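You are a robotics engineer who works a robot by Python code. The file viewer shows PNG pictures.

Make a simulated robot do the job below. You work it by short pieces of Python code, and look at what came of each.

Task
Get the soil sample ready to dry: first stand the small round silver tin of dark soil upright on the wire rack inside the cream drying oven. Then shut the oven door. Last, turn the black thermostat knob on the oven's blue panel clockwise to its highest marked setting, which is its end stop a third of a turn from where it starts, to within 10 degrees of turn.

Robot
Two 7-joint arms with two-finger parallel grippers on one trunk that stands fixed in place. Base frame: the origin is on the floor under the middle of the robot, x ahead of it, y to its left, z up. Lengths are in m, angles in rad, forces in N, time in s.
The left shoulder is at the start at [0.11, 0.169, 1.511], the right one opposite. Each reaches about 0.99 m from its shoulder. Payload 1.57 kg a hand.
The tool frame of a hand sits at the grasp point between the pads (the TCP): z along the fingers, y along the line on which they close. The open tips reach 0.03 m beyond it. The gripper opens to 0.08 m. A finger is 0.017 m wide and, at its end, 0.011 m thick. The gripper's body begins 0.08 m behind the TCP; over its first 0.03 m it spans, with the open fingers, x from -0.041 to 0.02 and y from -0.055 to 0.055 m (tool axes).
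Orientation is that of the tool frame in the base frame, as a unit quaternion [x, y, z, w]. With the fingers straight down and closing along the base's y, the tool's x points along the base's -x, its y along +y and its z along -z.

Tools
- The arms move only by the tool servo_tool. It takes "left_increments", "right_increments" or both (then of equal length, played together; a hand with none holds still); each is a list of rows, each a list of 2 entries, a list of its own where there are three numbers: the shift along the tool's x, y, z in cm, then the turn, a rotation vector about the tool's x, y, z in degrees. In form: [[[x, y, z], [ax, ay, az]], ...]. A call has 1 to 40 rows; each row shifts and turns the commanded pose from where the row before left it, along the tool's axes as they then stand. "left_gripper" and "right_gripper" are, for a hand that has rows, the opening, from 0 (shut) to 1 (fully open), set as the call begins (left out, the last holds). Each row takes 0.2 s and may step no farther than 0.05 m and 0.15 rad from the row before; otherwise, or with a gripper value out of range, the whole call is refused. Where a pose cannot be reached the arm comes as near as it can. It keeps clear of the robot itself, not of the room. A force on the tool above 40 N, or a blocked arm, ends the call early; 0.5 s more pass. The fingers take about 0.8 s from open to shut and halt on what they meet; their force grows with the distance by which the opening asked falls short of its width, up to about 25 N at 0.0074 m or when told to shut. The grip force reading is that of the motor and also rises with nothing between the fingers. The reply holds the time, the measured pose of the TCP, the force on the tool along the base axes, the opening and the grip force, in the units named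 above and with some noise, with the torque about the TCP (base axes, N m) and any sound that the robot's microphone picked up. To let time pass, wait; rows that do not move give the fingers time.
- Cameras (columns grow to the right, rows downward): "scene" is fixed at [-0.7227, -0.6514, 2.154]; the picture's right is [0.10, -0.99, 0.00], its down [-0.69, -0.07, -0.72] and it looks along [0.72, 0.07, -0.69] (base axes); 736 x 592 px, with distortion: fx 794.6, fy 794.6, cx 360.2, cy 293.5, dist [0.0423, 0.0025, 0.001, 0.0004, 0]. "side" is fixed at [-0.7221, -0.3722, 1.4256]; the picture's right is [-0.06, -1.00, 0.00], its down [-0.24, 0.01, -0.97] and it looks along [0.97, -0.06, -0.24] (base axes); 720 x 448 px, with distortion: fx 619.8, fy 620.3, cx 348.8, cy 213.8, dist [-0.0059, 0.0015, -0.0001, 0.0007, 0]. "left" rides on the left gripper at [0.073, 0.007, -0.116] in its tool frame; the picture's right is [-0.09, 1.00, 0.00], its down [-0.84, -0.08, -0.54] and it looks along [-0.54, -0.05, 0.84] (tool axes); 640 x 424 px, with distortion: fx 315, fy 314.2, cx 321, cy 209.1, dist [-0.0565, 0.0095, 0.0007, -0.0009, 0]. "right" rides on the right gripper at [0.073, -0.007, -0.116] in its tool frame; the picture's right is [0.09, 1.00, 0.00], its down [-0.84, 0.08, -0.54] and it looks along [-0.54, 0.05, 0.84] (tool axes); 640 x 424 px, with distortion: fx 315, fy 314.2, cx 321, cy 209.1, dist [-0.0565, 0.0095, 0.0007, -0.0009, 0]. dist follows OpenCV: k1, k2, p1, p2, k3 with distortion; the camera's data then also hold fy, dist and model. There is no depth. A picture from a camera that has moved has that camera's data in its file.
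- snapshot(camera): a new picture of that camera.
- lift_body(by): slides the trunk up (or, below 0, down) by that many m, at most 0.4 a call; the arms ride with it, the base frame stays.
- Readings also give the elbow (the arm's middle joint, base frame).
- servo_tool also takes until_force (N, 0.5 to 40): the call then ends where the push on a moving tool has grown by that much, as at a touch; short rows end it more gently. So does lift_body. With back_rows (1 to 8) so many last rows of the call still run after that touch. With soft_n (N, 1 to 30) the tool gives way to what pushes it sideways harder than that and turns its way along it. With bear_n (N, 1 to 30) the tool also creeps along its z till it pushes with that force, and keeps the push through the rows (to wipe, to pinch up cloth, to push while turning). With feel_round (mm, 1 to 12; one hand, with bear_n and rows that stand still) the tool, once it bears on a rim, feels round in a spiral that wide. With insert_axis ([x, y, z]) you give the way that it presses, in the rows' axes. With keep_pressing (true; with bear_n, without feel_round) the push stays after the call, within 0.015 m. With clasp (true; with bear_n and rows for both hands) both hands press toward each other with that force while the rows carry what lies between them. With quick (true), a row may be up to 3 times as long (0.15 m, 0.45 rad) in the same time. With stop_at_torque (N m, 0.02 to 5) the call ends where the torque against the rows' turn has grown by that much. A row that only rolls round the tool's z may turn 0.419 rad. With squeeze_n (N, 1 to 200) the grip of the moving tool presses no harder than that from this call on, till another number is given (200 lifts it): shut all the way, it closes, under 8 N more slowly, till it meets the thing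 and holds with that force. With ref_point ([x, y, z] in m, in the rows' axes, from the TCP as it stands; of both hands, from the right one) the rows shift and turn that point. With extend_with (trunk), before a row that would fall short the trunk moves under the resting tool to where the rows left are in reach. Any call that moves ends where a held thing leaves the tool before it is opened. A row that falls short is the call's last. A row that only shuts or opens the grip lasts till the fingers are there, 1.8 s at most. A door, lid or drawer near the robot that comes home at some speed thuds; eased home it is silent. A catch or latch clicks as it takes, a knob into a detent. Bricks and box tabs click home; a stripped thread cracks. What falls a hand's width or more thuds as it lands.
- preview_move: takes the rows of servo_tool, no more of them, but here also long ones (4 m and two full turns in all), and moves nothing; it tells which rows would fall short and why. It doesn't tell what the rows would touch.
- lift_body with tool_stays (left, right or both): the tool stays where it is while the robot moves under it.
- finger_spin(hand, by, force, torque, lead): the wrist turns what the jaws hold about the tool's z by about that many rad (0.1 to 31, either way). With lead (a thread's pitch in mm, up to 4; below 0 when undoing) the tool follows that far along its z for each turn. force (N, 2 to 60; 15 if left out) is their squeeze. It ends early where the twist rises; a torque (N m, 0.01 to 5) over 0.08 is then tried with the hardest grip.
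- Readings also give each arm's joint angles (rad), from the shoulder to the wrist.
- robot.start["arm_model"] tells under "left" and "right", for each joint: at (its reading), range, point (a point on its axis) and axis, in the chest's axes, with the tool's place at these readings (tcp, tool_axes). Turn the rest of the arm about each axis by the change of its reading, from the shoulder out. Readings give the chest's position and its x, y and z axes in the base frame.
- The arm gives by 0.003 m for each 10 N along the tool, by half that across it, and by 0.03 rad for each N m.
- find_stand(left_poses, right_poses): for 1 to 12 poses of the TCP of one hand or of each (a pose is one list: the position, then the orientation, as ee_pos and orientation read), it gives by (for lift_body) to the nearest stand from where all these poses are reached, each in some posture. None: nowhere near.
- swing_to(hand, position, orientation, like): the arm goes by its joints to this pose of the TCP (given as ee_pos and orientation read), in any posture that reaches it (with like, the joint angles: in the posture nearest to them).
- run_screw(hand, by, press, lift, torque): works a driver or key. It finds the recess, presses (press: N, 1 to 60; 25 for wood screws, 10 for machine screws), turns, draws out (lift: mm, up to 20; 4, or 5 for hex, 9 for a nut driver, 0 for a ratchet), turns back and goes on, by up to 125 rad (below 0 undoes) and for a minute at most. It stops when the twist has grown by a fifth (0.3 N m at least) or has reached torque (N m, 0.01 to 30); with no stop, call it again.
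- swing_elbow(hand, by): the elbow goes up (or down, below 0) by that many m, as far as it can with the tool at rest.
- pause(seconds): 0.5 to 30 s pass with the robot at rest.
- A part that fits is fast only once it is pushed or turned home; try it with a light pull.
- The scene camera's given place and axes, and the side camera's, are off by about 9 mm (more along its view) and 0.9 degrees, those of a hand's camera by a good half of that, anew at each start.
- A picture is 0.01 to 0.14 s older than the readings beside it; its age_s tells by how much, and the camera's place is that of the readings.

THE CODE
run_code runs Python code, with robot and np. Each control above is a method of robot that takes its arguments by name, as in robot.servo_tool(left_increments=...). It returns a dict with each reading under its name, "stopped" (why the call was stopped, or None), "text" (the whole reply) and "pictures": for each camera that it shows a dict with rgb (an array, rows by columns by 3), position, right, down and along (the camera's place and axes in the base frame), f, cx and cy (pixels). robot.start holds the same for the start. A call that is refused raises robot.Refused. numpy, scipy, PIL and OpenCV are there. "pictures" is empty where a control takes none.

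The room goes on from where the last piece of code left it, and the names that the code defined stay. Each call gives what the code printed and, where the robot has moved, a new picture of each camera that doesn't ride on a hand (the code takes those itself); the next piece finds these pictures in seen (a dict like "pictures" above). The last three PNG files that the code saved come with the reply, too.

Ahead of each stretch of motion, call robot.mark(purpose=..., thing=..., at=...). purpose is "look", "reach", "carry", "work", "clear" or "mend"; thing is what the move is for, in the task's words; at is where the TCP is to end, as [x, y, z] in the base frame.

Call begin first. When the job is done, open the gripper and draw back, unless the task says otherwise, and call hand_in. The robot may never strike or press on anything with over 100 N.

Request:
begin()

```text
The code runs in /workdir/runs/start0.
time_s: 0.0
left_ee_pos: [0.6546, 0.1699, 1.1633]
left_orientation: [0.0, 1.0, 0.0, -0.001]
left_wrist_force: [0.5, 0.9, 0.4]
left_wrist_torque: [-0.01, -0.01, 0.0]
left_finger_gap: 0.0797
left_gripper_force: 0.0
left_joint angles: [0.92, 0.569, -0.6, 0.075, 0.138, -0.639, 0.326]
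left_elbow: [0.4643, 0.2308, 1.4054]
right_ee_pos: [0.6543, -0.1687, 1.1877]
right_orientation: [0.0, 1.0, 0.0, -0.001]
right_wrist_force: [0.1, 0.4, -0.6]
right_wrist_torque: [0.0, 0.0, -0.03]
right_finger_gap: 0.08
right_gripper_force: 0.0
right_joint angles: [0.915, 0.604, -0.588, 0.068, 0.239, -0.642, 0.337]
right_elbow: [0.4659, -0.2331, 1.4276]
trunk travel left (down, up): [-0.825, 0.065]
chest position: [0.0047, -0.0008, 1.4247]
chest axes: [[1.0, 0.0, -0.0033], [0.0, 1.0, 0.0], [0.0033, 0.0, 1.0]]
at 0 s; pictures: scene, side
```

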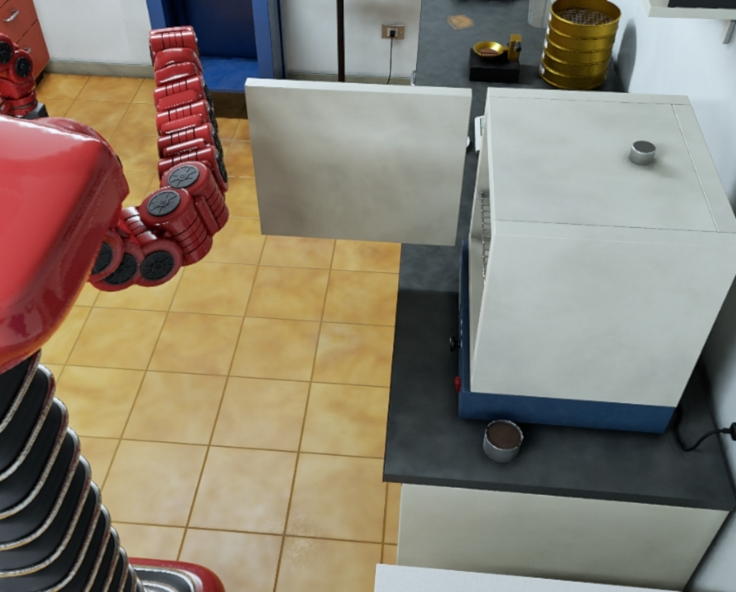

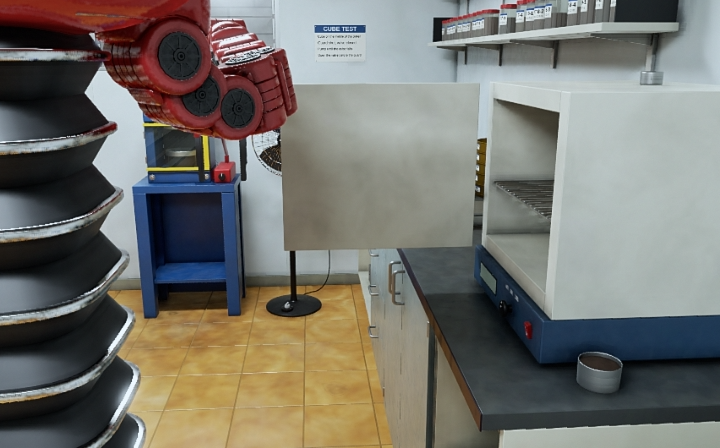

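```python
import numpy as np, cv2, json
from PIL import Image
S=robot.start
print(S.keys())
for k,v in S['pictures'].items():
    print(k,{a:(b if a!='rgb' else b.shape) for a,b in v.items()})
print(json.dumps(S['arm_model'],default=lambda o:np.array(o).tolist()))
pl=robot.snapshot(camera='left'); pr=robot.snapshot(camera='right')
print(pl.keys())
Image.fromarray(pr['pictures']['right']['rgb']).save('r0.png')
Image.fromarray(pl['pictures']['left']['rgb']).save('l0.png')
```

```text
dict_keys(['stopped', 'text', 'time_s', 'left_ee_pos', 'left_orientation', 'left_wrist_force', 'left_wrist_torque', 'left_finger_gap', 'left_gripper_force', 'left_joint angles', 'left_elbow', 'right_ee_pos', 'right_orientation', 'right_wrist_force', 'right_wrist_torque', 'right_finger_gap', 'right_gripper_force', 'right_joint angles', 'right_elbow', 'trunk travel left (down, up)', 'chest position', 'chest axes', 'pictures', 'arm_model'])
scene {'position': array([-0.7227, -0.6514,  2.154 ]), 'right': array([ 0.1022, -0.9948,  0.    ]), 'down': array([-0.6901, -0.0709, -0.7202]), 'along': array([ 0.7164,  0.0736, -0.6937]), 'f': 794.6, 'cx': 360.2, 'cy': 293.5, 'fy': 794.6, 'dist': array([0.0423, 0.0025, 0.001 , 0.0004, 0.    ]), 'model': 'radial', 'age_s': 0.029, 'rgb': (592, 736, 3)}
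right {'position': array([ 0.5812, -0.1759,  1.3027]), 'right': array([-9.170e-02,  9.958e-01,  6.000e-04]), 'down': array([0.838 , 0.0769, 0.5402]), 'along': array([ 0.5379,  0.05  , -0.8415]), 'f': 315.0, 'cx': 321.0, 'cy': 209.1, 'fy': 314.2, 'dist': array([-0.0565,  0.0095,  0.0007, -0.0009,  0.    ]), 'model': 'radial', 'age_s': 0.016, 'rgb': (424, 640, 3)}
left {'position': array([0.5831, 0.1775, 1.2817]), 'right': array([9.270e-02, 9.957e-01, 3.000e-04]), 'down': array([ 0.8379, -0.0783,  0.5403]), 'along': array([ 0.538 , -0.0499, -0.8415]), 'f': 315.0, 'cx': 321.0, 'cy': 209.1, 'fy': 314.2, 'dist': array([-0.0565,  0.0095,  0.0007, -0.0009,  0.    ]), 'model': 'radial', 'age_s': 0.036, 'rgb': (424, 640, 3)}
side {'position': array([-0.7221, -0.3722,  1.4256]), 'right': array([-0.0599, -0.9982,  0.    ]), 'down': array([-0.2431,  0.0146, -0.9699]), 'along': array([ 0.9681, -0.0581, -0.2436]), 'f': 619.8, 'cx': 348.8, 'cy': 213.8, 'fy': 620.3, 'dist': array([-0.0059,  0.0015, -0.0001,  0.0007,  0.    ]), 'model': 'radial', 'age_s': 0.034, 'rgb': (448, 720, 3)}
{"left": {"at": [0.92014, 0.56985, -0.60127, 0.07575, 0.13701, -0.63949, 0.32638], "range": [[-2.46091, 2.46091], [-0.41888, 0.64577], [-0.62832, 0.62832], [-0.29671, 0.64577], [-2.86234, 2.86234], [-0.68068, 0.68068], [-3.00197, 3.00197]], "point": [[0.1049, 0.1694, 0.0859], [0.156, 0.2357, -0.0715], [0.2449, 0.2988, -0.0566], [0.4611, 0.2318, -0.0188], [0.5122, 0.2145, 0.0011], [0.6459, 0.1694, -0.0423], [0.6462, 0.1693, -0.1023]], "axis": [[-0.0033, 0.0, 1.0], [2.3872, -1.817, 0.008], [-0.174, -0.2199, 1.9802], [-1.0905, -3.8133, -0.5193], [-0.8886, 0.3012, -0.346], [-0.9614, -2.8418, -0.0049], [-0.0057, 0.0002, 1.0]], "slides": [false, false, false, false, false, false, false], "tcp": [0.6471, 0.1693, -0.2573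], "tool_axes": [[-1.0, -0.0002, -0.0057], [-0.0002, 1.0, -0.0002], [0.0057, -0.0002, -1.0]]}, "right": {"at": [0.9142, 0.60423, -0.58835, 0.06807, 0.23859, -0.64211, 0.33702], "range": [[-2.46091, 2.46091], [-0.41888, 0.64577], [-0.62832, 0.62832], [-0.29671, 0.64577], [-2.86234, 2.86234], [-0.68068, 0.68068], [-3.00197, 3.00197]], "point": [[0.1049, -0.1693, 0.0859], [0.1583, -0.2379, -0.0667], [0.246, -0.2995, -0.0411], [0.4615, -0.2337, 0.0034], [0.5124, -0.2159, 0.0237], [0.6455, -0.1693, -0.019], [0.6458, -0.1693, -0.079]], "axis": [[0.0033, 0.0, -1.0], [-2.3762, -1.8313, -0.0079], [0.2992, -0.3798, -1.9407], [0.9697, -3.7775, 0.8888], [0.883, 0.3097, 0.3528], [0.9917, -2.8313, 0.0032], [0.0051, 0.0007, -1.0]], "slides": [false, false, false, false, false, false, false], "tcp": [0.6466, -0.1691, -0.234], "tool_axes": [[-1.0, 0.0002, -0.0051], [0.0002, 1.0, 0.0007], [0.0051, 0.0007, -1.0]]}}
dict_keys(['stopped', 'text', 'taken', 'pictures'])
at 0 s; pictures: r0.png, l0.png
```

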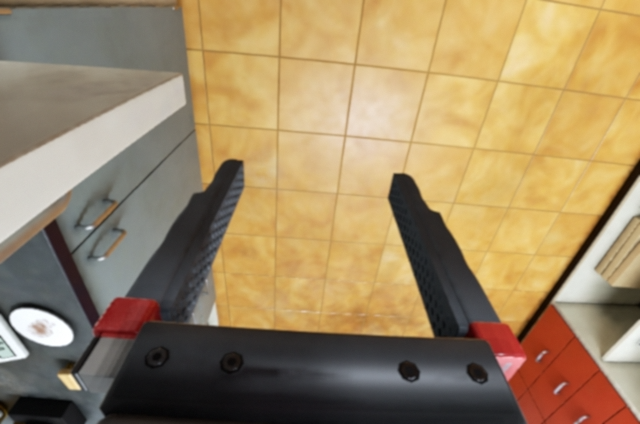

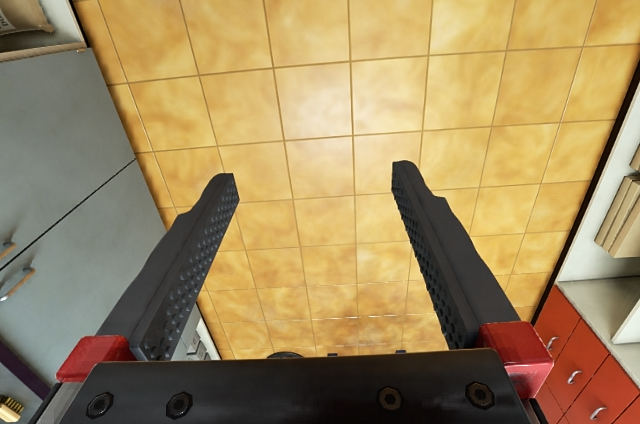

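```python
P0=S['pictures']
def crop(p,box,s,name,grid=True):
    im=Image.fromarray(p['rgb'] if isinstance(p,dict) else p).crop(box)
    im=im.resize((int(im.width*s),int(im.height*s)),Image.BICUBIC)
    a=np.array(im).copy()
    if grid:
        st=20 if s>=4 else 50
        for x in range((box[0]//st+1)*st,box[2],st):
            X=int((x+0.5-box[0])*s); cv2.line(a,(X,0),(X,8),(0,255,0),1); cv2.putText(a,str(x),(X-12,20),0,0.4,(0,255,0),1)
        for y in range((box[1]//st+1)*st,box[3],st):
            Y=int((y+0.5-box[1])*s); cv2.line(a,(0,Y),(8,Y),(0,255,0),1); cv2.putText(a,str(y),(10,Y+4),0,0.4,(0,255,0),1)
    Image.fromarray(a).save(name)
crop(P0['scene'],(400,280,600,500),5,'a.png')
crop(P0['side'],(440,220,660,420),5,'b.png')
crop(P0['side'],(440,60,620,280),5,'c.png')
```

```text
at 0 s; pictures: a.png, b.png, c.png
```

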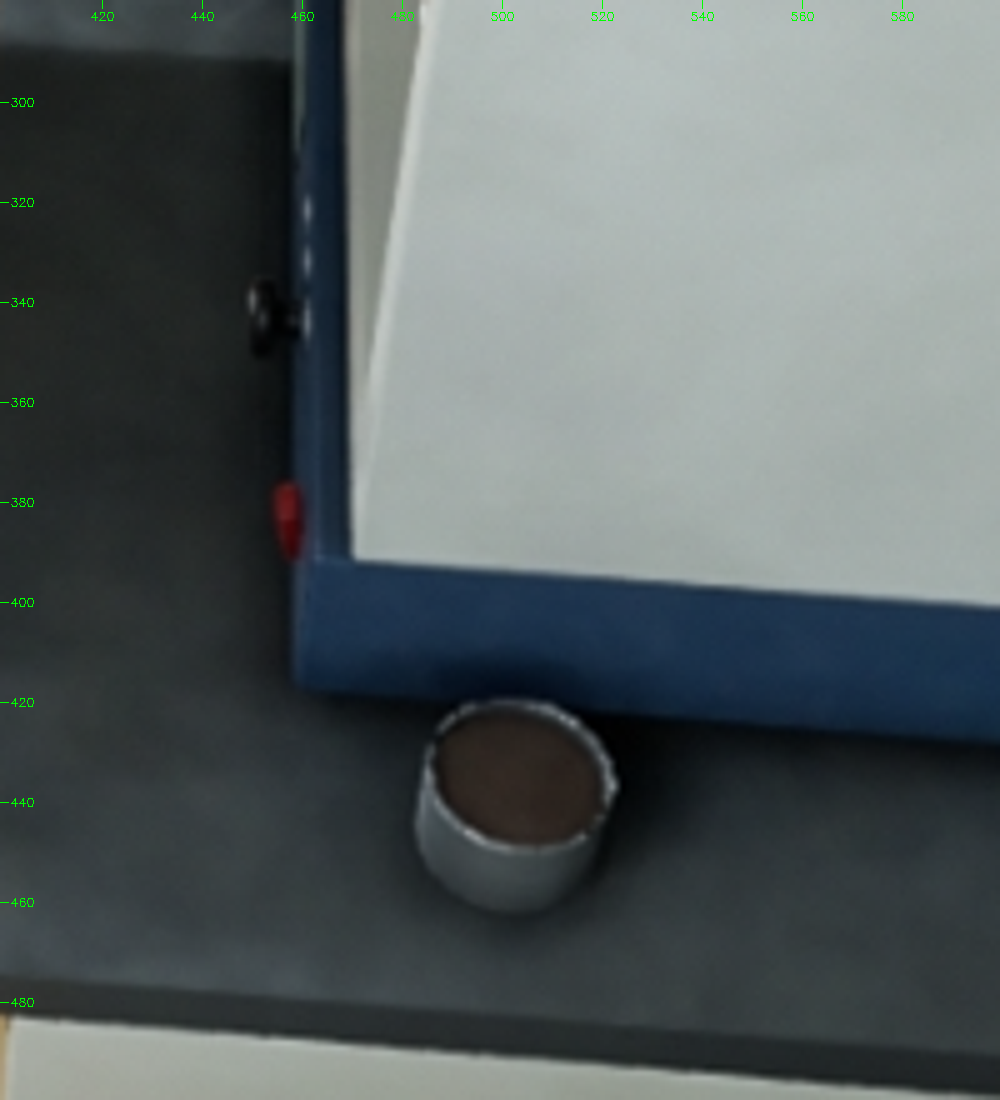

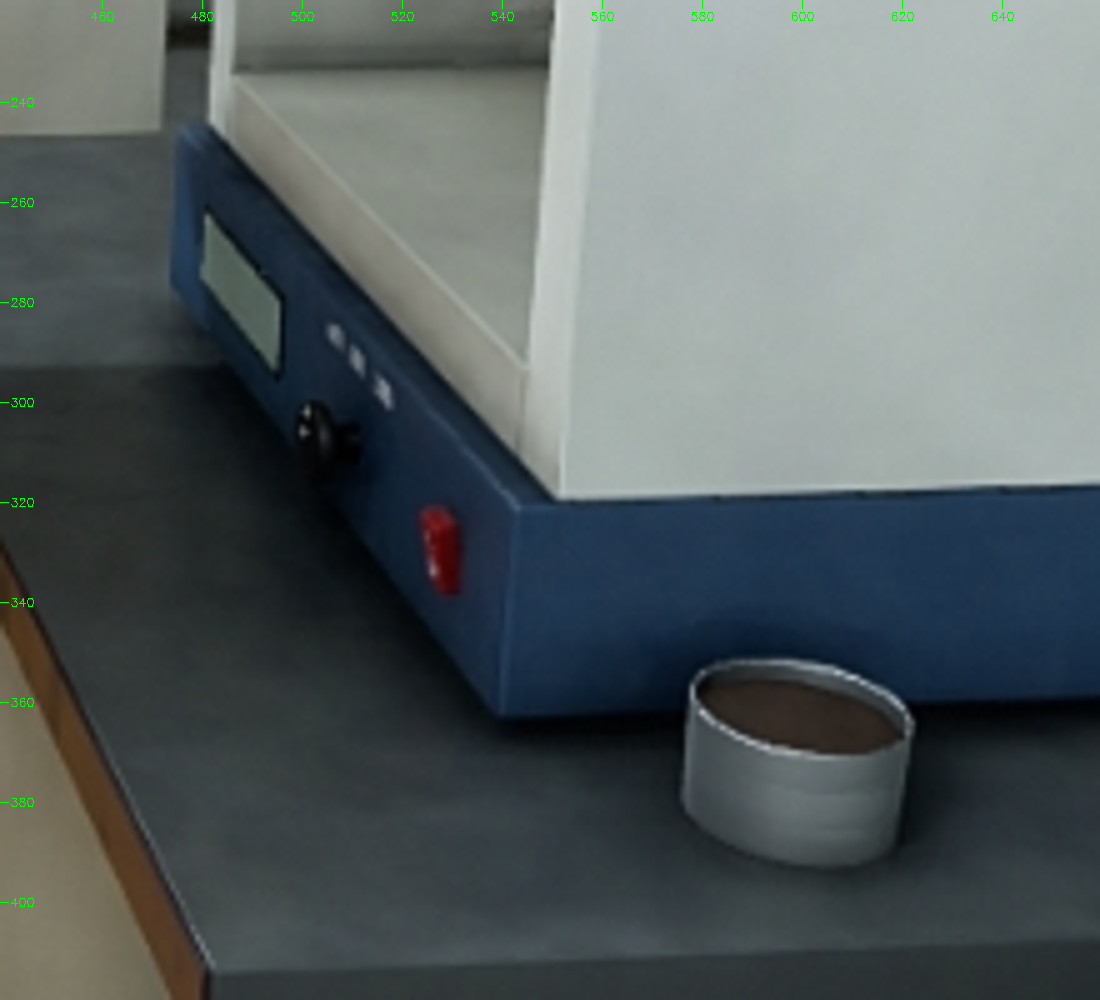

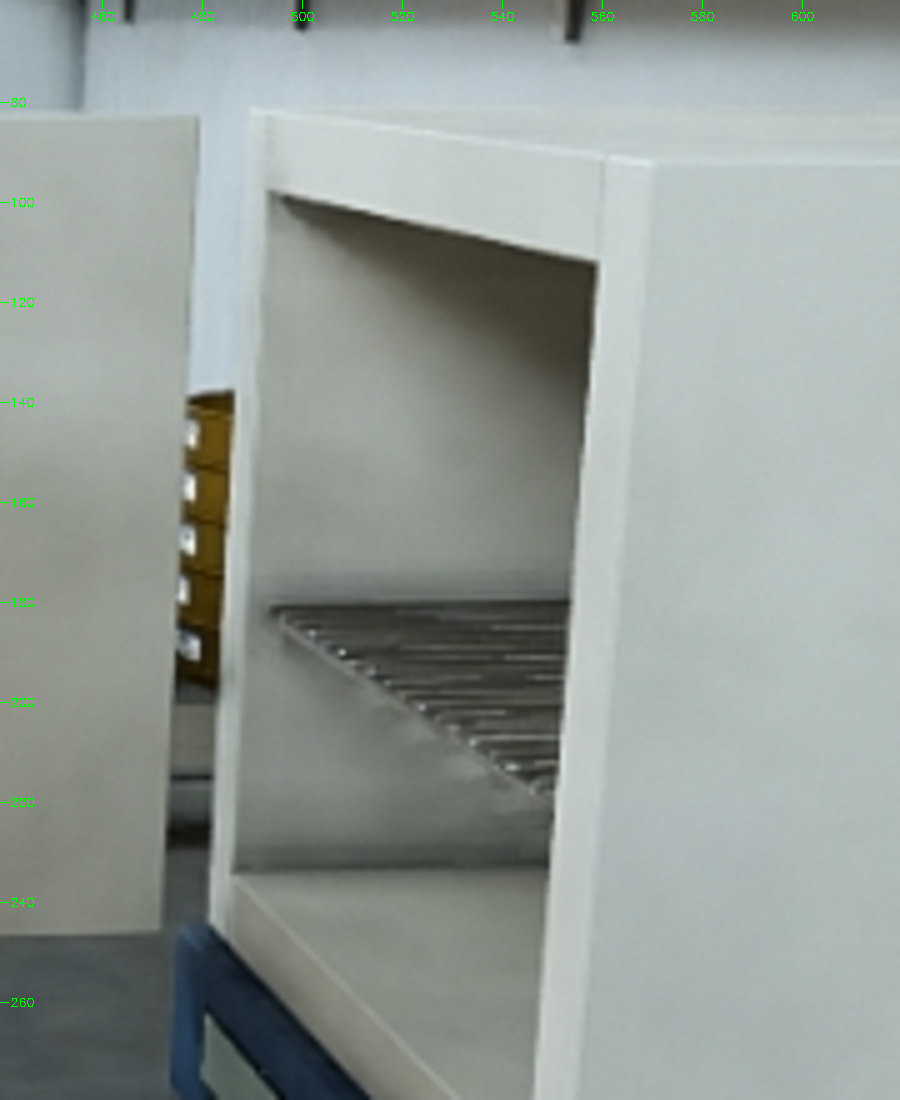

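```python
crop(P0['scene'],(230,60,530,300),4,'a.png')
crop(P0['side'],(260,60,500,270),5,'b.png')
crop(P0['scene'],(440,60,736,460),3,'c.png')
```

```text
at 0 s; pictures: a.png, b.png, c.png
```

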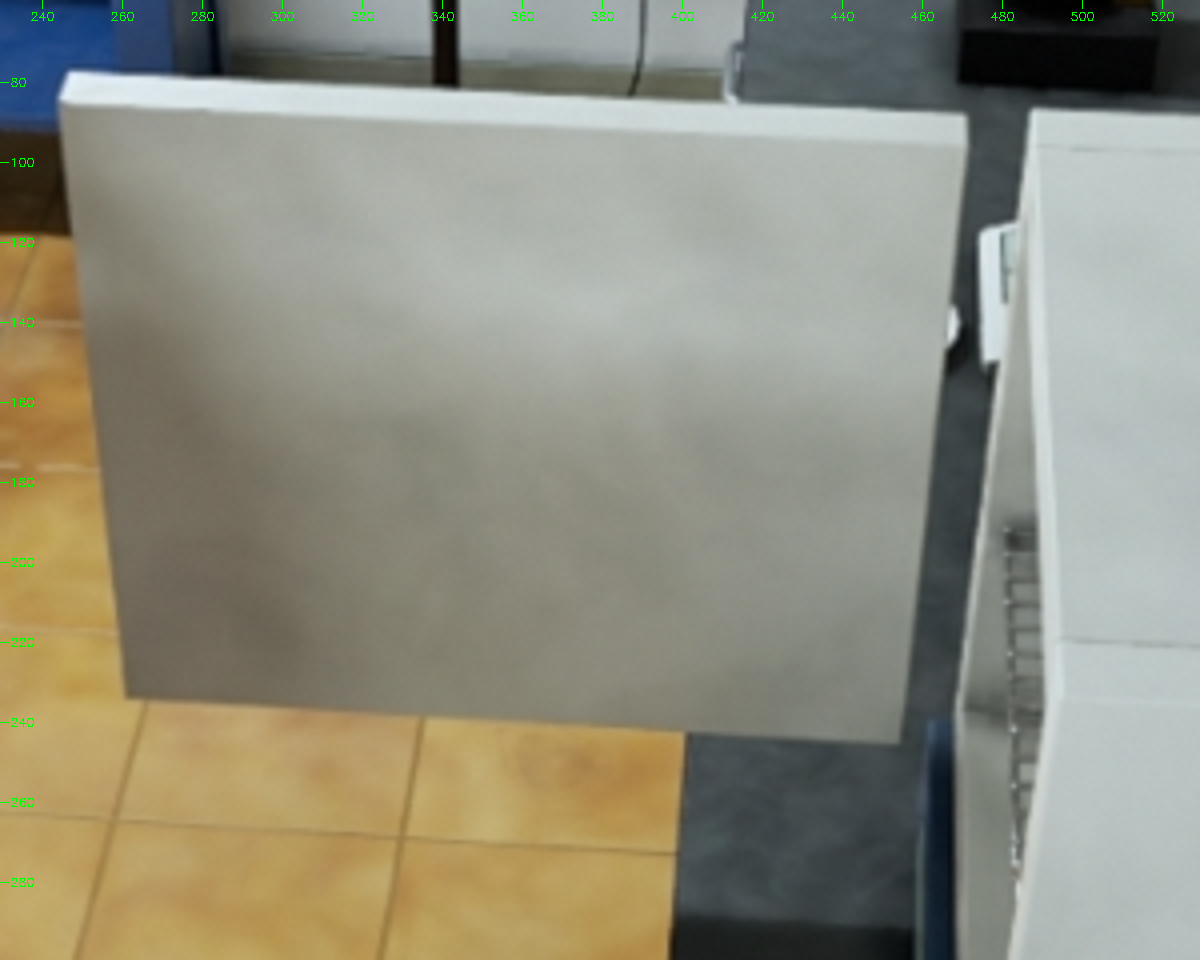

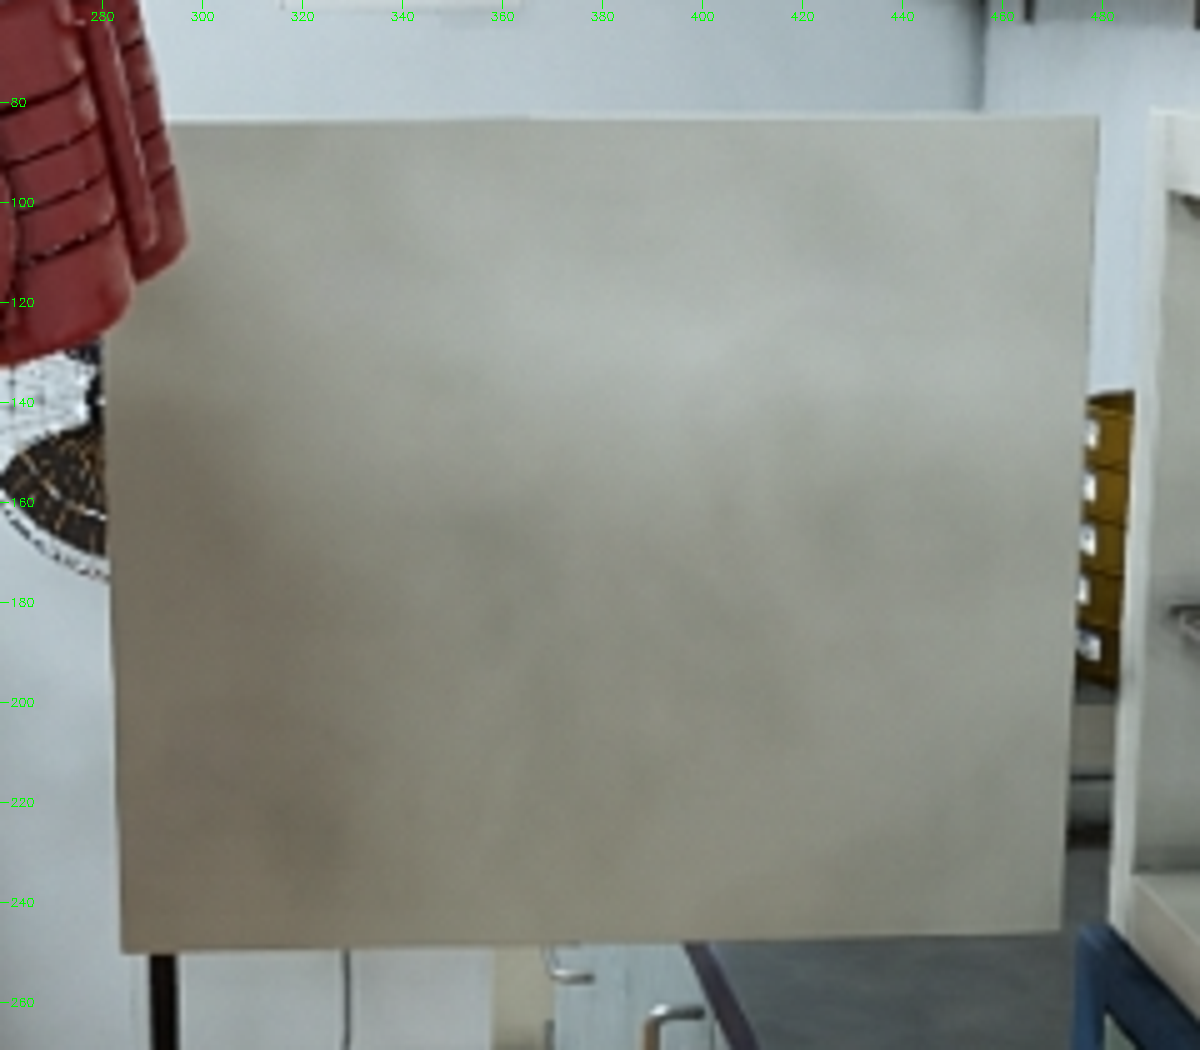

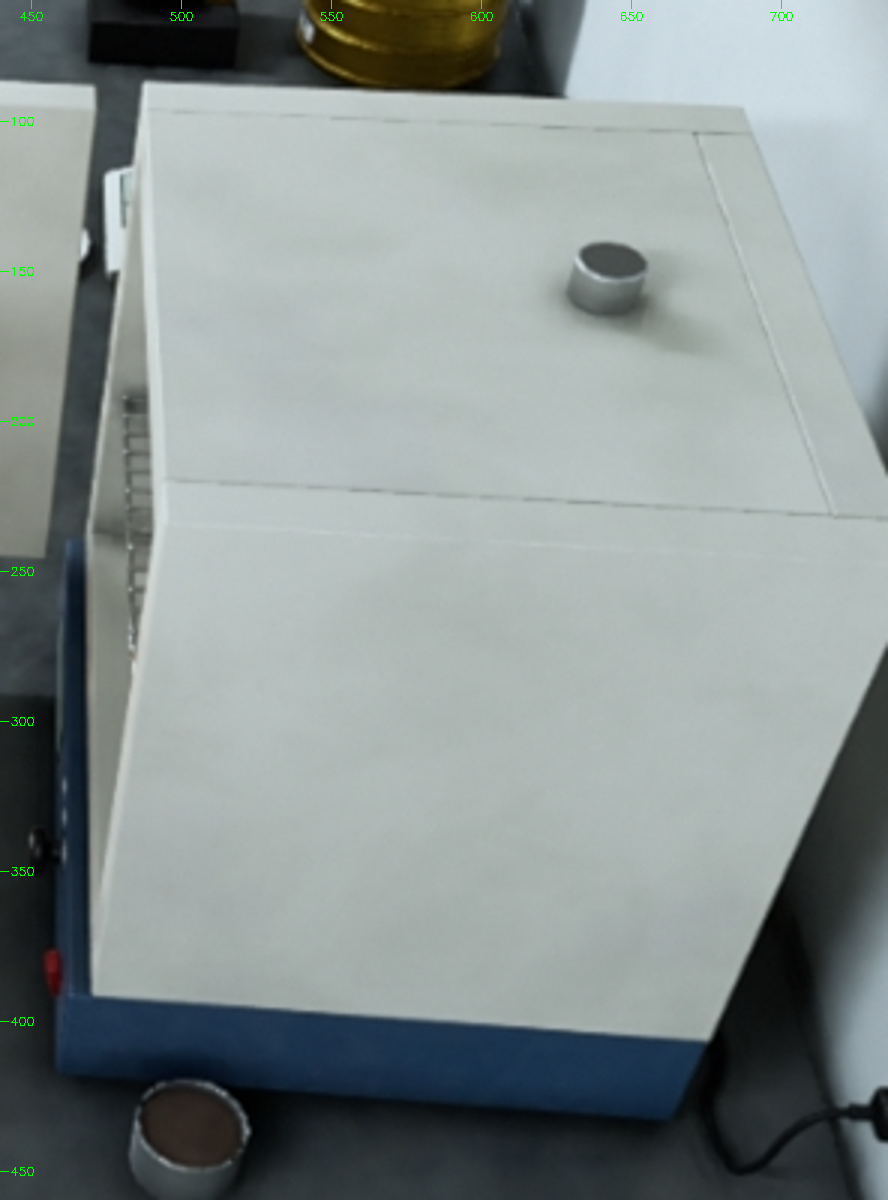

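```python
from scipy.spatial.transform import Rotation as Rot
from scipy.optimize import least_squares
def Kof(p): return np.array([[p['f'],0,p['cx']],[0,p['fy'],p['cy']],[0,0,1.]])
def Rof(p):
    M=np.stack([p['right'],p['down'],p['along']],1); u,_,vt=np.linalg.svd(M); return u@vt
def ray(p,uv):
    n=cv2.undistortPoints(np.array([[uv]],float),Kof(p),np.array(p['dist'],float))[0,0]
    d=Rof(p)@np.array([n[0],n[1],1]); return np.array(p['position'],float),d/np.linalg.norm(d)
def proj(p,X):
    X=np.atleast_2d(np.array(X,float)); c=(X-p['position'])@Rof(p)
    return cv2.projectPoints(c,np.zeros(3),np.zeros(3),Kof(p),np.array(p['dist'],float))[0][:,0]
def tri(*obs):
    A=np.zeros((3,3));b=np.zeros(3);rs=[]
    for p,uv in obs:
        o,d=ray(p,uv);M=np.eye(3)-np.outer(d,d);A+=M;b+=M@o;rs.append((M,o))
    X=np.linalg.solve(A,b); return X,[np.linalg.norm(M@(X-o)) for M,o in rs]
def onplane(p,uv,ax,val):
    o,d=ray(p,uv); return o+d*(val-o[ax])/d[ax]
np.set_printoptions(precision=4,suppress=True,linewidth=160)
sc,sd=P0['scene'],P0['side']
pts={
'tin_top':((503.7,434),(599.7,361)),
'blue_near_bot':((458.3,416.7),(539,362.7)),
'blue_near_top':((462,391),(543,320.5)),
'cream_near_bot':((470.3,391),(551,319)),
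'cream_near_top':((494.5,234.3),(569.8,91.8)),
'cream_far_top':((486.8,86.5),(489.5,81)),
'seam_near_top':((494.5,219),(560.3,90.5)),
'blue_far_top':((461.5,239.3),(475.5,244.7)),
'door_hinge_top':((470.8,95.5),(478.7,83.3)),
'door_hinge_bot':((454,245),(471.3,245.5)),
'door_free_bot':((260.7,233.5),(283.5,249.7)),
'knob':((451.5,343),(502.5,307.5)),
'switch':((457,383.5),(527.5,329.5)),
'rack_far':((480.8,192),(493.5,181)),
'floor_far':((470.5,237),(486,234.3)),
'vent':((643,146),(652,72)),
'bench_corner':((383.5,473),(482,414)),
}
for k,(a,b) in pts.items():
    X,r=tri((sc,a),(sd,b)); print(k,X,np.round(r[0]*2,4))
```

```text
tin_top [ 0.1712 -0.8285  0.9515] 0.0118
blue_near_bot [ 0.2225 -0.748   0.9246] 0.0133
blue_near_top [ 0.2221 -0.7486  1.0023] 0.0137
cream_near_bot [ 0.2229 -0.7631  1.0039] 0.0123
cream_near_top [ 0.2254 -0.7638  1.3773] 0.0109
cream_far_top [ 0.6628 -0.7596  1.3795] 0.0177
seam_near_top [ 0.2632 -0.7643  1.3773] 0.0103
blue_far_top [ 0.6559 -0.7451  1.0036] 0.0181
door_hinge_top [ 0.6348 -0.729   1.3753] 0.0158
door_hinge_bot [ 0.6267 -0.7279  1.0106] 0.0169
door_free_bot [ 0.6267 -0.2964  1.0083] 0.0183
knob [ 0.3794 -0.7299  0.9604] 0.0142
switch [ 0.2717 -0.742   0.9635] 0.0138
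rack_far [ 0.6228 -0.7703  1.1615] 0.016
floor_far [ 0.6267 -0.7612  1.0366] 0.0161
vent [ 0.4485 -1.0114  1.4027] 0.0153
bench_corner [ 0.091  -0.6149  0.913 ] 0.0119
at 0 s; pictures: none, as the robot has not moved
```

```python
R0=pr['pictures']['right']; L0=pl['pictures']['left']
def topview(p,x0,x1,y0,y1,z=0,res=0.004):
    xs=np.arange(x1,x0,-res); ys=np.arange(y1,y0,-res)
    X,Y=np.meshgrid(xs,ys,indexing='ij'); Pw=np.stack([X,Y,np.full_like(X,z)],-1).reshape(-1,3)
    c=(Pw-p['position'])@Rof(p)
    uv=proj(p,Pw); bad=(c[:,2]<0.05)|(np.hypot(c[:,0],c[:,1])/np.maximum(c[:,2],1e-3)>1.5); uv[bad]=-10
    uv=uv.reshape(*X.shape,2).astype(np.float32)
    return cv2.remap(p['rgb'],uv[...,0],uv[...,1],cv2.INTER_LINEAR)
ims=[topview(p,0.2,3.2,-0.8,0.8) for p in (sc,sd,R0,L0)]
Image.fromarray(np.hstack(ims)).save('a.png')
crop(R0,(0,0,320,424),3,'b.png')
```

```text
at 0 s; pictures: a.png, b.png
```

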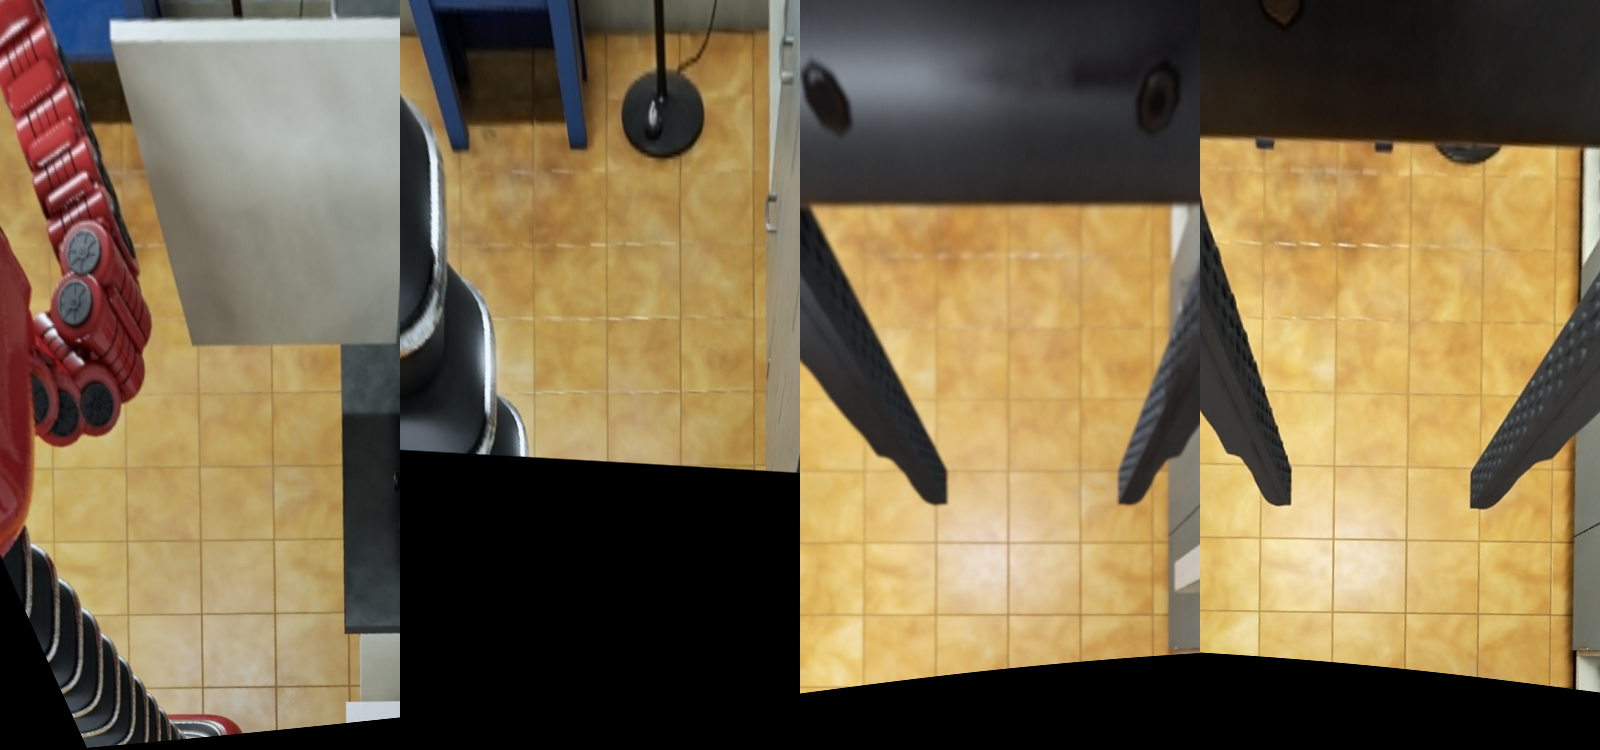

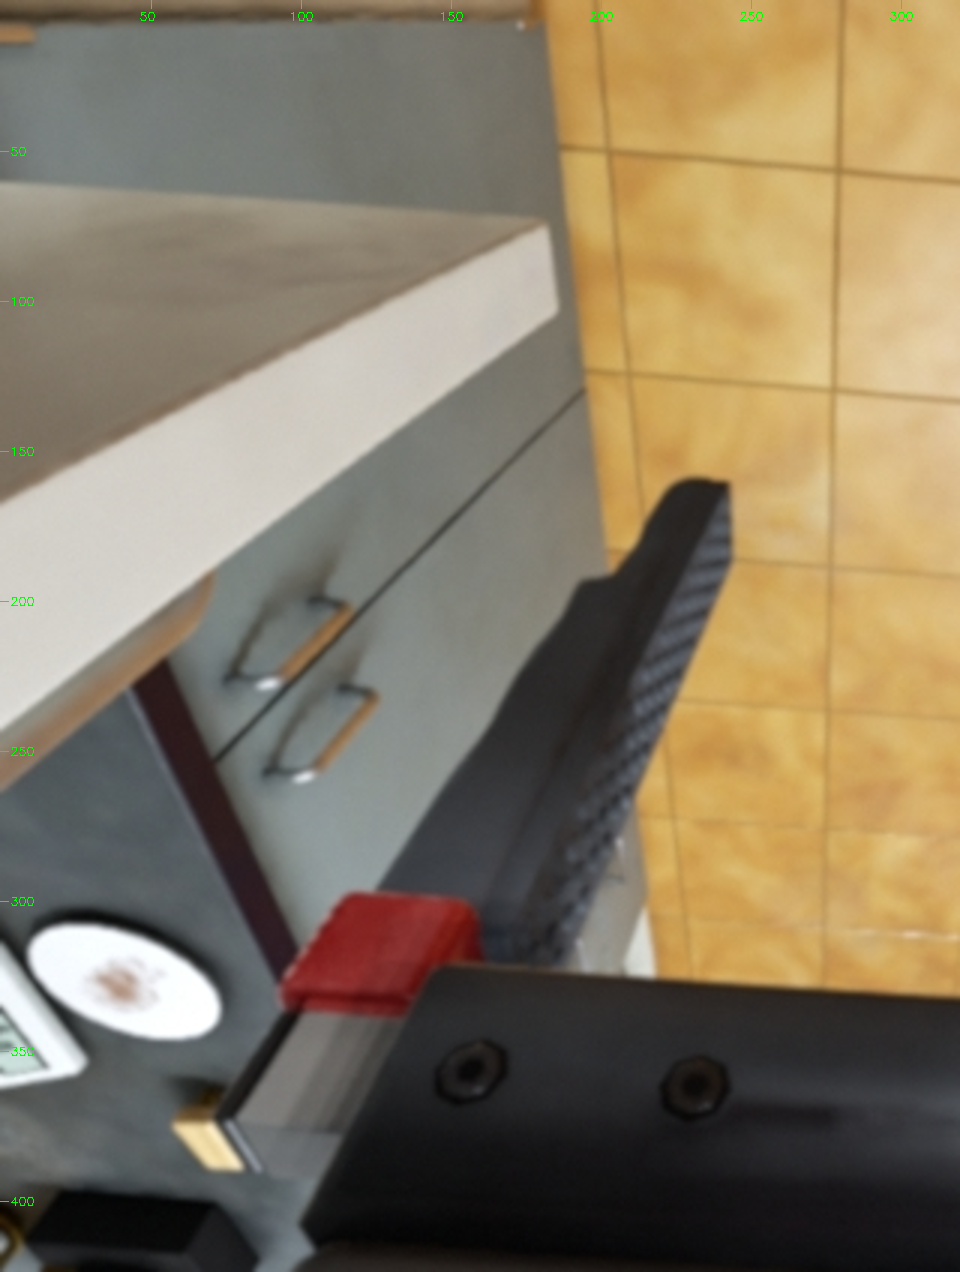

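```python
from scipy.ndimage import map_coordinates, gaussian_filter1d
def samp(p,Pw):
    uv=proj(p,Pw); g=p['rgb'].astype(float)
    ok=(uv[:,0]>3)&(uv[:,0]<g.shape[1]-4)&(uv[:,1]>3)&(uv[:,1]<g.shape[0]-4)
    return np.stack([map_coordinates(g[...,k],[uv[:,1],uv[:,0]],order=1) for k in range(3)],-1),ok
cams={'sc':sc,'sd':sd,'R':R0,'L':L0}
obs=[]
off=np.arange(-0.05,0.0501,0.001); al=np.linspace(-0.05,0.05,21)
for name,p in cams.items():
    n0=len(obs)
    for ax in (0,1):
        for i in range(-3,7):
            for j in np.arange(-4,7)+0.5:
                c=np.array([1.04+0.294*i,-0.024+0.294*j,0]) if ax==0 else np.array([1.04+0.294*j,-0.024+0.294*i,0])
                cc=(c-p['position'])@Rof(p)
                if cc[2]<0.3 or np.hypot(cc[0],cc[1])/cc[2]>1.2: continue
                e=np.eye(3)[ax]; t=np.eye(3)[1-ax]
                Pw=(c+off[:,None,None]*e+al[None,:,None]*t).reshape(-1,3)
                v,ok=samp(p,Pw)
                if not ok.all(): continue
                if not ((v[:,0]>v[:,2]+25)&(v[:,1]>0.55*v[:,0])&(v[:,0]>90)).all(): continue
                pr_=v[:,:2].sum(1).reshape(len(off),-1).mean(1)
                hp=gaussian_filter1d(pr_,1.5)-gaussian_filter1d(pr_,10)
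                k=np.argmin(hp[10:-10])+10
                if hp[k]>-8: continue
                d=0.5*(hp[k-1]-hp[k+1])/(hp[k-1]-2*hp[k]+hp[k+1])
                obs.append((name,ax,i,proj(p,c+e*(off[k]+d*0.001))[0]))
    print(name,len(obs)-n0)
def pert(p,d):
    q=dict(p); Rm=Rof(p); q['position']=p['position']+Rm@d[:3]; R2=Rm@Rot.from_rotvec(d[3:]).as_matrix()
    q['right'],q['down'],q['along']=R2.T; return q
# structure model (room yaw shared)
names=['gx','gy','gs','yaw','x0','x1','yf','yb','ztop','zblue','zb0','ypan','oyaw']
s0=np.array([1.04,-0.024,0.294,0,0.223,0.66,-0.762,-1.13,1.378,1.003,0.924,-0.747,0])
free=['tin_top','knob','switch','rack_far','floor_far','bench_corner','door_hinge_top','door_hinge_bot','door_free_bot','seam_near_top']
f0=np.concatenate([tri((sc,pts[k][0]),(sd,pts[k][1]))[0] for k in free])
def unpack(x):
    C={n:pert(cams[n],x[6*i:6*i+6]) for i,n in enumerate(cams)}
    s=dict(zip(names,x[24:24+len(names)])); F=dict(zip(free,x[24+len(names):].reshape(-1,3))); return C,s,F
def res(x):
    C,s,F=unpack(x); r=[]
    sig=[[.004,.004,.007,.009,.009,.009]]*2+[[.0025,.0025,.004,.005,.005,.005]]*2
    r+=list(x[:24]/np.ravel(sig))
    Ry=Rot.from_rotvec([0,0,s['yaw']]).as_matrix()
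    for n,ax,i,uv in obs:
        X=onplane(C[n],uv,2,0)@Ry
        r.append((X[ax]-(s['gx'] if ax==0 else s['gy'])-s['gs']*i)/(0.003 if not(n=='sd' and ax==0) else 0.006))
    Ro=Rot.from_rotvec([0,0,s['oyaw']]).as_matrix(); o=np.array([0.44,-0.76,0])
    W=lambda *v: o+Ro@(np.array(v)-o)
    G={'blue_near_bot':W(s['x0'],s['ypan'],s['zb0']),'blue_near_top':W(s['x0'],s['ypan'],s['zblue']),'cream_near_bot':W(s['x0'],s['yf'],s['zblue']),
       'cream_near_top':W(s['x0'],s['yf'],s['ztop']),'cream_far_top':W(s['x1'],s['yf'],s['ztop']),'blue_far_top':W(s['x1'],s['ypan'],s['zblue'])}
    G.update(F)
    for k,X in G.items():
        r+=list((proj(C['sc'],X)[0]-pts[k][0])/0.7)+list((proj(C['sd'],X)[0]-pts[k][1])/0.7)
    r+=list((proj(C['sc'],W(s['x1'],s['yb'],s['ztop']))[0]-(687.5,95))/0.7)
    r+=list((proj(C['sc'],W(s['x0'],s['yb'],s['zblue']))[0]-(676,406.5))/0.7)
    r+=list((proj(C['sc'],W(s['x0'],s['yb'],s['zb0']))[0]-(663.5,432.3))/0.7)
    r+=list((proj(C['R'],F['door_free_bot'])[0]-(182,73.5))/1.0)
    a,b,c=F['door_hinge_top'],F['door_hinge_bot'],F['door_free_bot']
    r+=list((a-b)[:2]/0.0005)+[(b[2]-c[2])/0.0005]
    r+=list((proj(C['sc'],[c[0],c[1],a[2]])[0]-(244.3,85))/0.7)
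    return np.array(r)
sol=least_squares(res,np.concatenate([np.zeros(24),s0,f0]),loss='soft_l1',x_scale=0.01)
C,s,F=unpack(sol.x)
print(sol.x[:24].reshape(4,6)); print({k:round(v,4) for k,v in s.items()})
for k,v in F.items(): print(k,v)
print(np.sqrt(np.mean(sol.fun**2)), np.round(sol.fun[24+len(obs):],1))
```

```text
sc 30
sd 26
R 43
L 65
[[ 0.     -0.0003  0.0081 -0.0026  0.01    0.0072]
 [-0.0026  0.0003  0.0038 -0.0015  0.0022  0.004 ]
 [-0.0021  0.002  -0.0129 -0.0069  0.0016 -0.0001]
 [ 0.0005 -0.0021 -0.0017  0.0005 -0.0008 -0.0161]]
{'gx': np.float64(1.0393), 'gy': np.float64(-0.0297), 'gs': np.float64(0.2919), 'yaw': np.float64(0.0004), 'x0': np.float64(0.2324), 'x1': np.float64(0.6703), 'yf': np.float64(-0.7713), 'yb': np.float64(-1.1414), 'ztop': np.float64(1.3716), 'zblue': np.float64(0.9918), 'zb0': np.float64(0.9127), 'ypan': np.float64(-0.7568), 'oyaw': np.float64(0.0014)}
tin_top [ 0.1804 -0.8375  0.9398]
knob [ 0.3904 -0.7394  0.9489]
switch [ 0.282  -0.7509  0.952 ]
rack_far [ 0.6331 -0.7816  1.1521]
floor_far [ 0.6384 -0.7726  1.0256]
bench_corner [ 0.1017 -0.6216  0.9007]
door_hinge_top [ 0.641  -0.7394  1.3687]
door_hinge_bot [ 0.641  -0.7394  0.9983]
door_free_bot [ 0.64   -0.3047  0.9983]
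seam_near_top [ 0.2691 -0.7722  1.371 ]
0.527854142135178 [ 0.4  0.3  0.3 -0.1  0.4 -0.3 -0.6 -0.6 -0.2  0.5 -0.1  1.2 -0.  -1.1 -0.1 -0.3  0.9  1.  -0.2  0.   0.1 -0.5 -0.7 -0.3 -0.1 -0.1  0.1  0.  -0.1 -0.1  0.1
  0.   0.2  0.1 -0.2 -0.1 -0.  -0.   0.   0.  -0.1 -0.1  0.2  0.1 -0.  -0.   0.   0.  -0.1  0.3  0.1 -0.5  0.2 -0.3 -0.2  0.2 -0.  -0.   0.   0.3 -0.6 -0.4
  0.7  0.3 -0.6  0.4 -0.2  0.   1.1  0.4 -0.3  0.2  0.1  0.  -0.  -0.4  0.2]
at 0 s; pictures: none, as the robot has not moved
```

```python
SC,SD=C['sc'],C['sd']; dcal=sol.x[:24].reshape(4,6).copy()
print('tin rim', [onplane(SC,u,2,0.94) for u in [(485.3,433),(522.5,436),(502,420),(505,448.6)]])
print('tin rim', [onplane(SD,u,2,0.94) for u in [(577.7,358.5),(622,364),(594,351.5),(607,370.5)]])
print('opening', [onplane(SD,u,1,-0.7715) for u in [(493.3,97.3),(559,112),(545,292.5),(486,234.3)]])
print('rack front', [onplane(SD,u,2,1.152) for u in [(493.5,181),(550,220)]])
print('white', [onplane(SC,(376,565),2,z) for z in (0.8,0.9,1.0)], onplane(SC,(660,590),2,0.9))
print('door top', [onplane(SC,u,2,1.369) for u in [(244.3,85),(246.3,77),(470.8,95.5),(470.8,87.5)]])
AM=S['arm_model']
def fk(q,hand='right',chest=None):
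    m=AM[hand]; T=np.eye(4); Ps=[]
    for i in range(7):
        a=np.array(m['axis'][i]); p=np.array(m['point'][i])
        Ps.append(T[:3,:3]@p+T[:3,3])
        Rm=Rot.from_rotvec(a*(q[i]-m['at'][i])).as_matrix(); Ti=np.eye(4); Ti[:3,:3]=Rm; Ti[:3,3]=p-Rm@p; T=T@Ti
    tcp=T[:3,:3]@np.array(m['tcp'])+T[:3,3]; Rt=T[:3,:3]@np.array(m['tool_axes']).T
    cp=np.array(S['chest position']) if chest is None else np.array(chest); Rc=np.array(S['chest axes']).T
    return cp+Rc@tcp,Rc@Rt,np.array([cp+Rc@p for p in Ps])
print(fk(S['right_joint angles']))
def toolR(az,pitch,roll=0):
    # az: heading of fingers (deg, from +x toward +y); pitch: deg below level; roll 0 = camera below/behind, 180 = camera on top
    a,p=np.radians([az,pitch]); z=np.array([np.cos(a)*np.cos(p),np.sin(a)*np.cos(p),-np.sin(p)]); y=np.array([-np.sin(a),np.cos(a),0]); x=np.cross(y,z)
    return np.stack([x,y,z],1)@Rot.from_rotvec([0,0,np.radians(roll)]).as_matrix()
def rows_from(p0,R0_,poses):
    rows=[];p,Rm=np.array(p0,float),R0_
    for p1,R1 in poses:
        rows.append([list(map(float,100*Rm.T@(np.array(p1)-p))),list(map(float,np.degrees(Rot.from_matrix(Rm.T@R1).as_rotvec())))]); p,Rm=np.array(p1,float),R1
    return rows
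pR=np.array(S['right_ee_pos']); RR=Rot.from_quat(S['right_orientation']).as_matrix()
r=robot.preview_move(right_increments=rows_from(pR,RR,[((0.4,-0.3,1.15),toolR(-30,70)),((0.15,-0.7,1.05),toolR(-70,40)),((0.18,-0.83,0.93),toolR(-70,40))]))
print(r)
```

```text
tin rim [array([ 0.1791, -0.8039,  0.94  ]), array([ 0.1789, -0.8717,  0.94  ]), array([ 0.2118, -0.8357,  0.94  ]), array([ 0.1479, -0.8386,  0.94  ])]
tin rim [array([ 0.191 , -0.8049,  0.94  ]), array([ 0.1675, -0.8686,  0.94  ]), array([ 0.2135, -0.8429,  0.94  ]), array([ 0.1483, -0.8344,  0.94  ])]
opening [array([ 0.6351, -0.7715,  1.338 ]), array([ 0.2677, -0.7715,  1.3373]), array([ 0.2666, -0.7715,  1.0277]), array([ 0.6356, -0.7715,  1.0266])]
rack front [array([ 0.6336, -0.7817,  1.152 ]), array([ 0.2874, -0.7787,  1.152 ])]
white [array([-0.0246, -0.619 ,  0.8   ]), array([-0.0759, -0.6213,  0.9   ]), array([-0.1273, -0.6237,  1.    ])] [-0.0736 -1.0814  0.9   ]
door top [array([ 0.64  , -0.3053,  1.369 ]), array([ 0.6706, -0.3033,  1.369 ]), array([ 0.6413, -0.7394,  1.369 ]), array([ 0.671 , -0.7397,  1.369 ])]
(array([ 0.6505, -0.1704,  1.1884]), array([[-1.    ,  0.0016,  0.0014],
       [ 0.0016,  1.    ,  0.0018],
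       [-0.0014,  0.0018, -1.    ]]), array([[ 0.1099, -0.1701,  1.5103],
       [ 0.1627, -0.2387,  1.3575],
       [ 0.2505, -0.3004,  1.3827],
       [ 0.4662, -0.235 ,  1.4265],
       [ 0.5172, -0.2173,  1.4466],
       [ 0.6502, -0.1708,  1.4034],
       [ 0.6503, -0.1707,  1.3434]]))
{'stopped': None, 'text': 'right hand would fall short: row 1, 2, 3 (row 1: joint 3, 6 at its end (1 is at the shoulder); short by 0.275 m and 0.593 rad; another posture of the arm reaches the last pose; with extend_with the robot looks for a place from which the rows are in reach)', 'right hand would fall short': 'row 1, 2, 3 (row 1: joint 3, 6 at its end (1 is at the shoulder); short by 0.275 m and 0.593 rad; another posture of the arm reaches the last pose; with extend_with the robot looks for a place from which the rows are in reach)', 'pictures': {}}
at 0 s; pictures: scene, side
```

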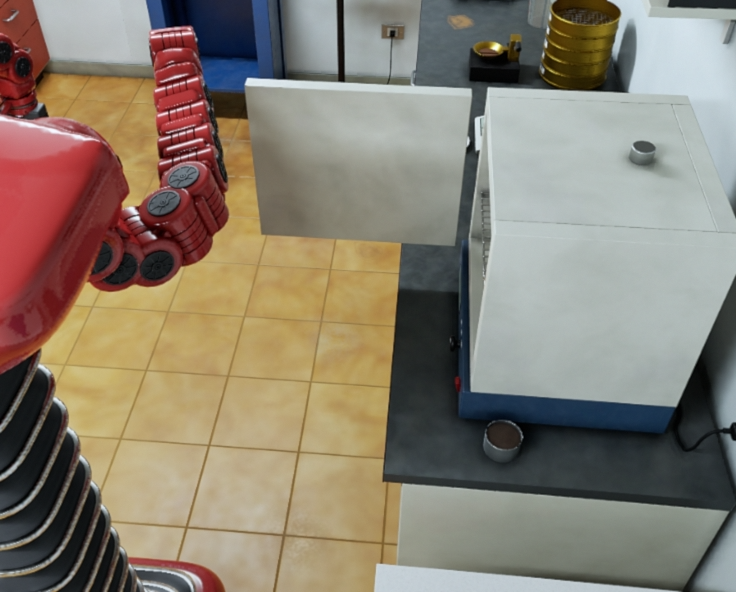

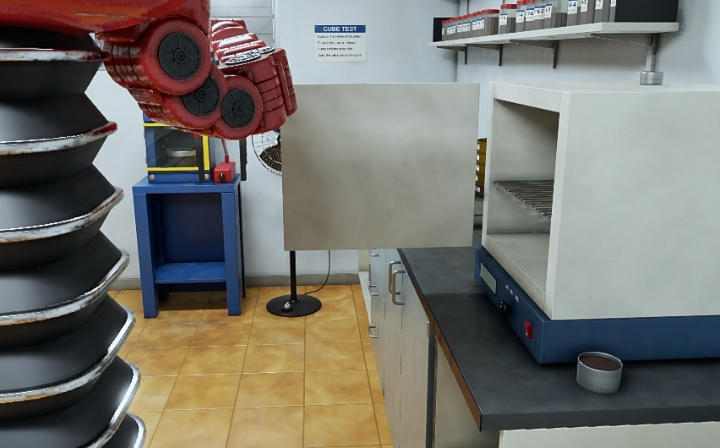

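```python
tcp,Rt,Ps=fk(S['right_joint angles'])
out=[]
for p,box in ((SC,(0,0,300,330)),(SD,(60,0,360,200))):
    s_=3
    im=np.array(Image.fromarray(p['rgb']).crop(box).resize(((box[2]-box[0])*s_,(box[3]-box[1])*s_),Image.BICUBIC))
    for i,u in enumerate(proj(p,np.vstack([Ps,tcp]))):
        c=tuple(((u+0.5-box[:2])*s_).astype(int).tolist()); cv2.circle(im,c,4,(0,255,0),-1); cv2.putText(im,str(i+1),c,0,0.7,(255,255,0),2)
    out.append(im)
Image.fromarray(out[0]).save('a.png');Image.fromarray(out[1]).save('b.png')
lo,hi=np.array(AM['right']['range']).T
mult=np.linalg.norm(AM['right']['axis'],axis=1)
def ik(p,Rd,q0,dz=0,hand='right',w=0.003):
    ch=np.array(S['chest position'])+[0,0,dz]
    def f(q):
        t,Rt,_=fk(q,hand,ch); return np.r_[t-p,0.3*Rot.from_matrix(Rd.T@Rt).as_rotvec(),w*(q-q0)*mult]
    s=least_squares(f,np.clip(q0,lo+1e-4,hi-1e-4),bounds=(lo,hi)); return s.x,np.linalg.norm(s.fun[:3]),np.linalg.norm(s.fun[3:6])/0.3
print(fk(np.zeros(7)))
```

```text
(array([ 0.1304, -0.138 ,  0.634 ]), array([[-1.    ,  0.0001,  0.0004],
       [ 0.0001,  1.    ,  0.0002],
       [-0.0004,  0.0002, -1.    ]]), array([[ 0.1099, -0.1701,  1.5103],
       [ 0.1965, -0.1701,  1.3575],
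       [ 0.1966, -0.1381,  1.252 ],
       [ 0.22  , -0.1381,  1.0235],
       [ 0.22  , -0.1381,  0.9659],
       [ 0.1304, -0.1381,  0.849 ],
       [ 0.1304, -0.1381,  0.789 ]]))
at 0 s; pictures: a.png, b.png
```

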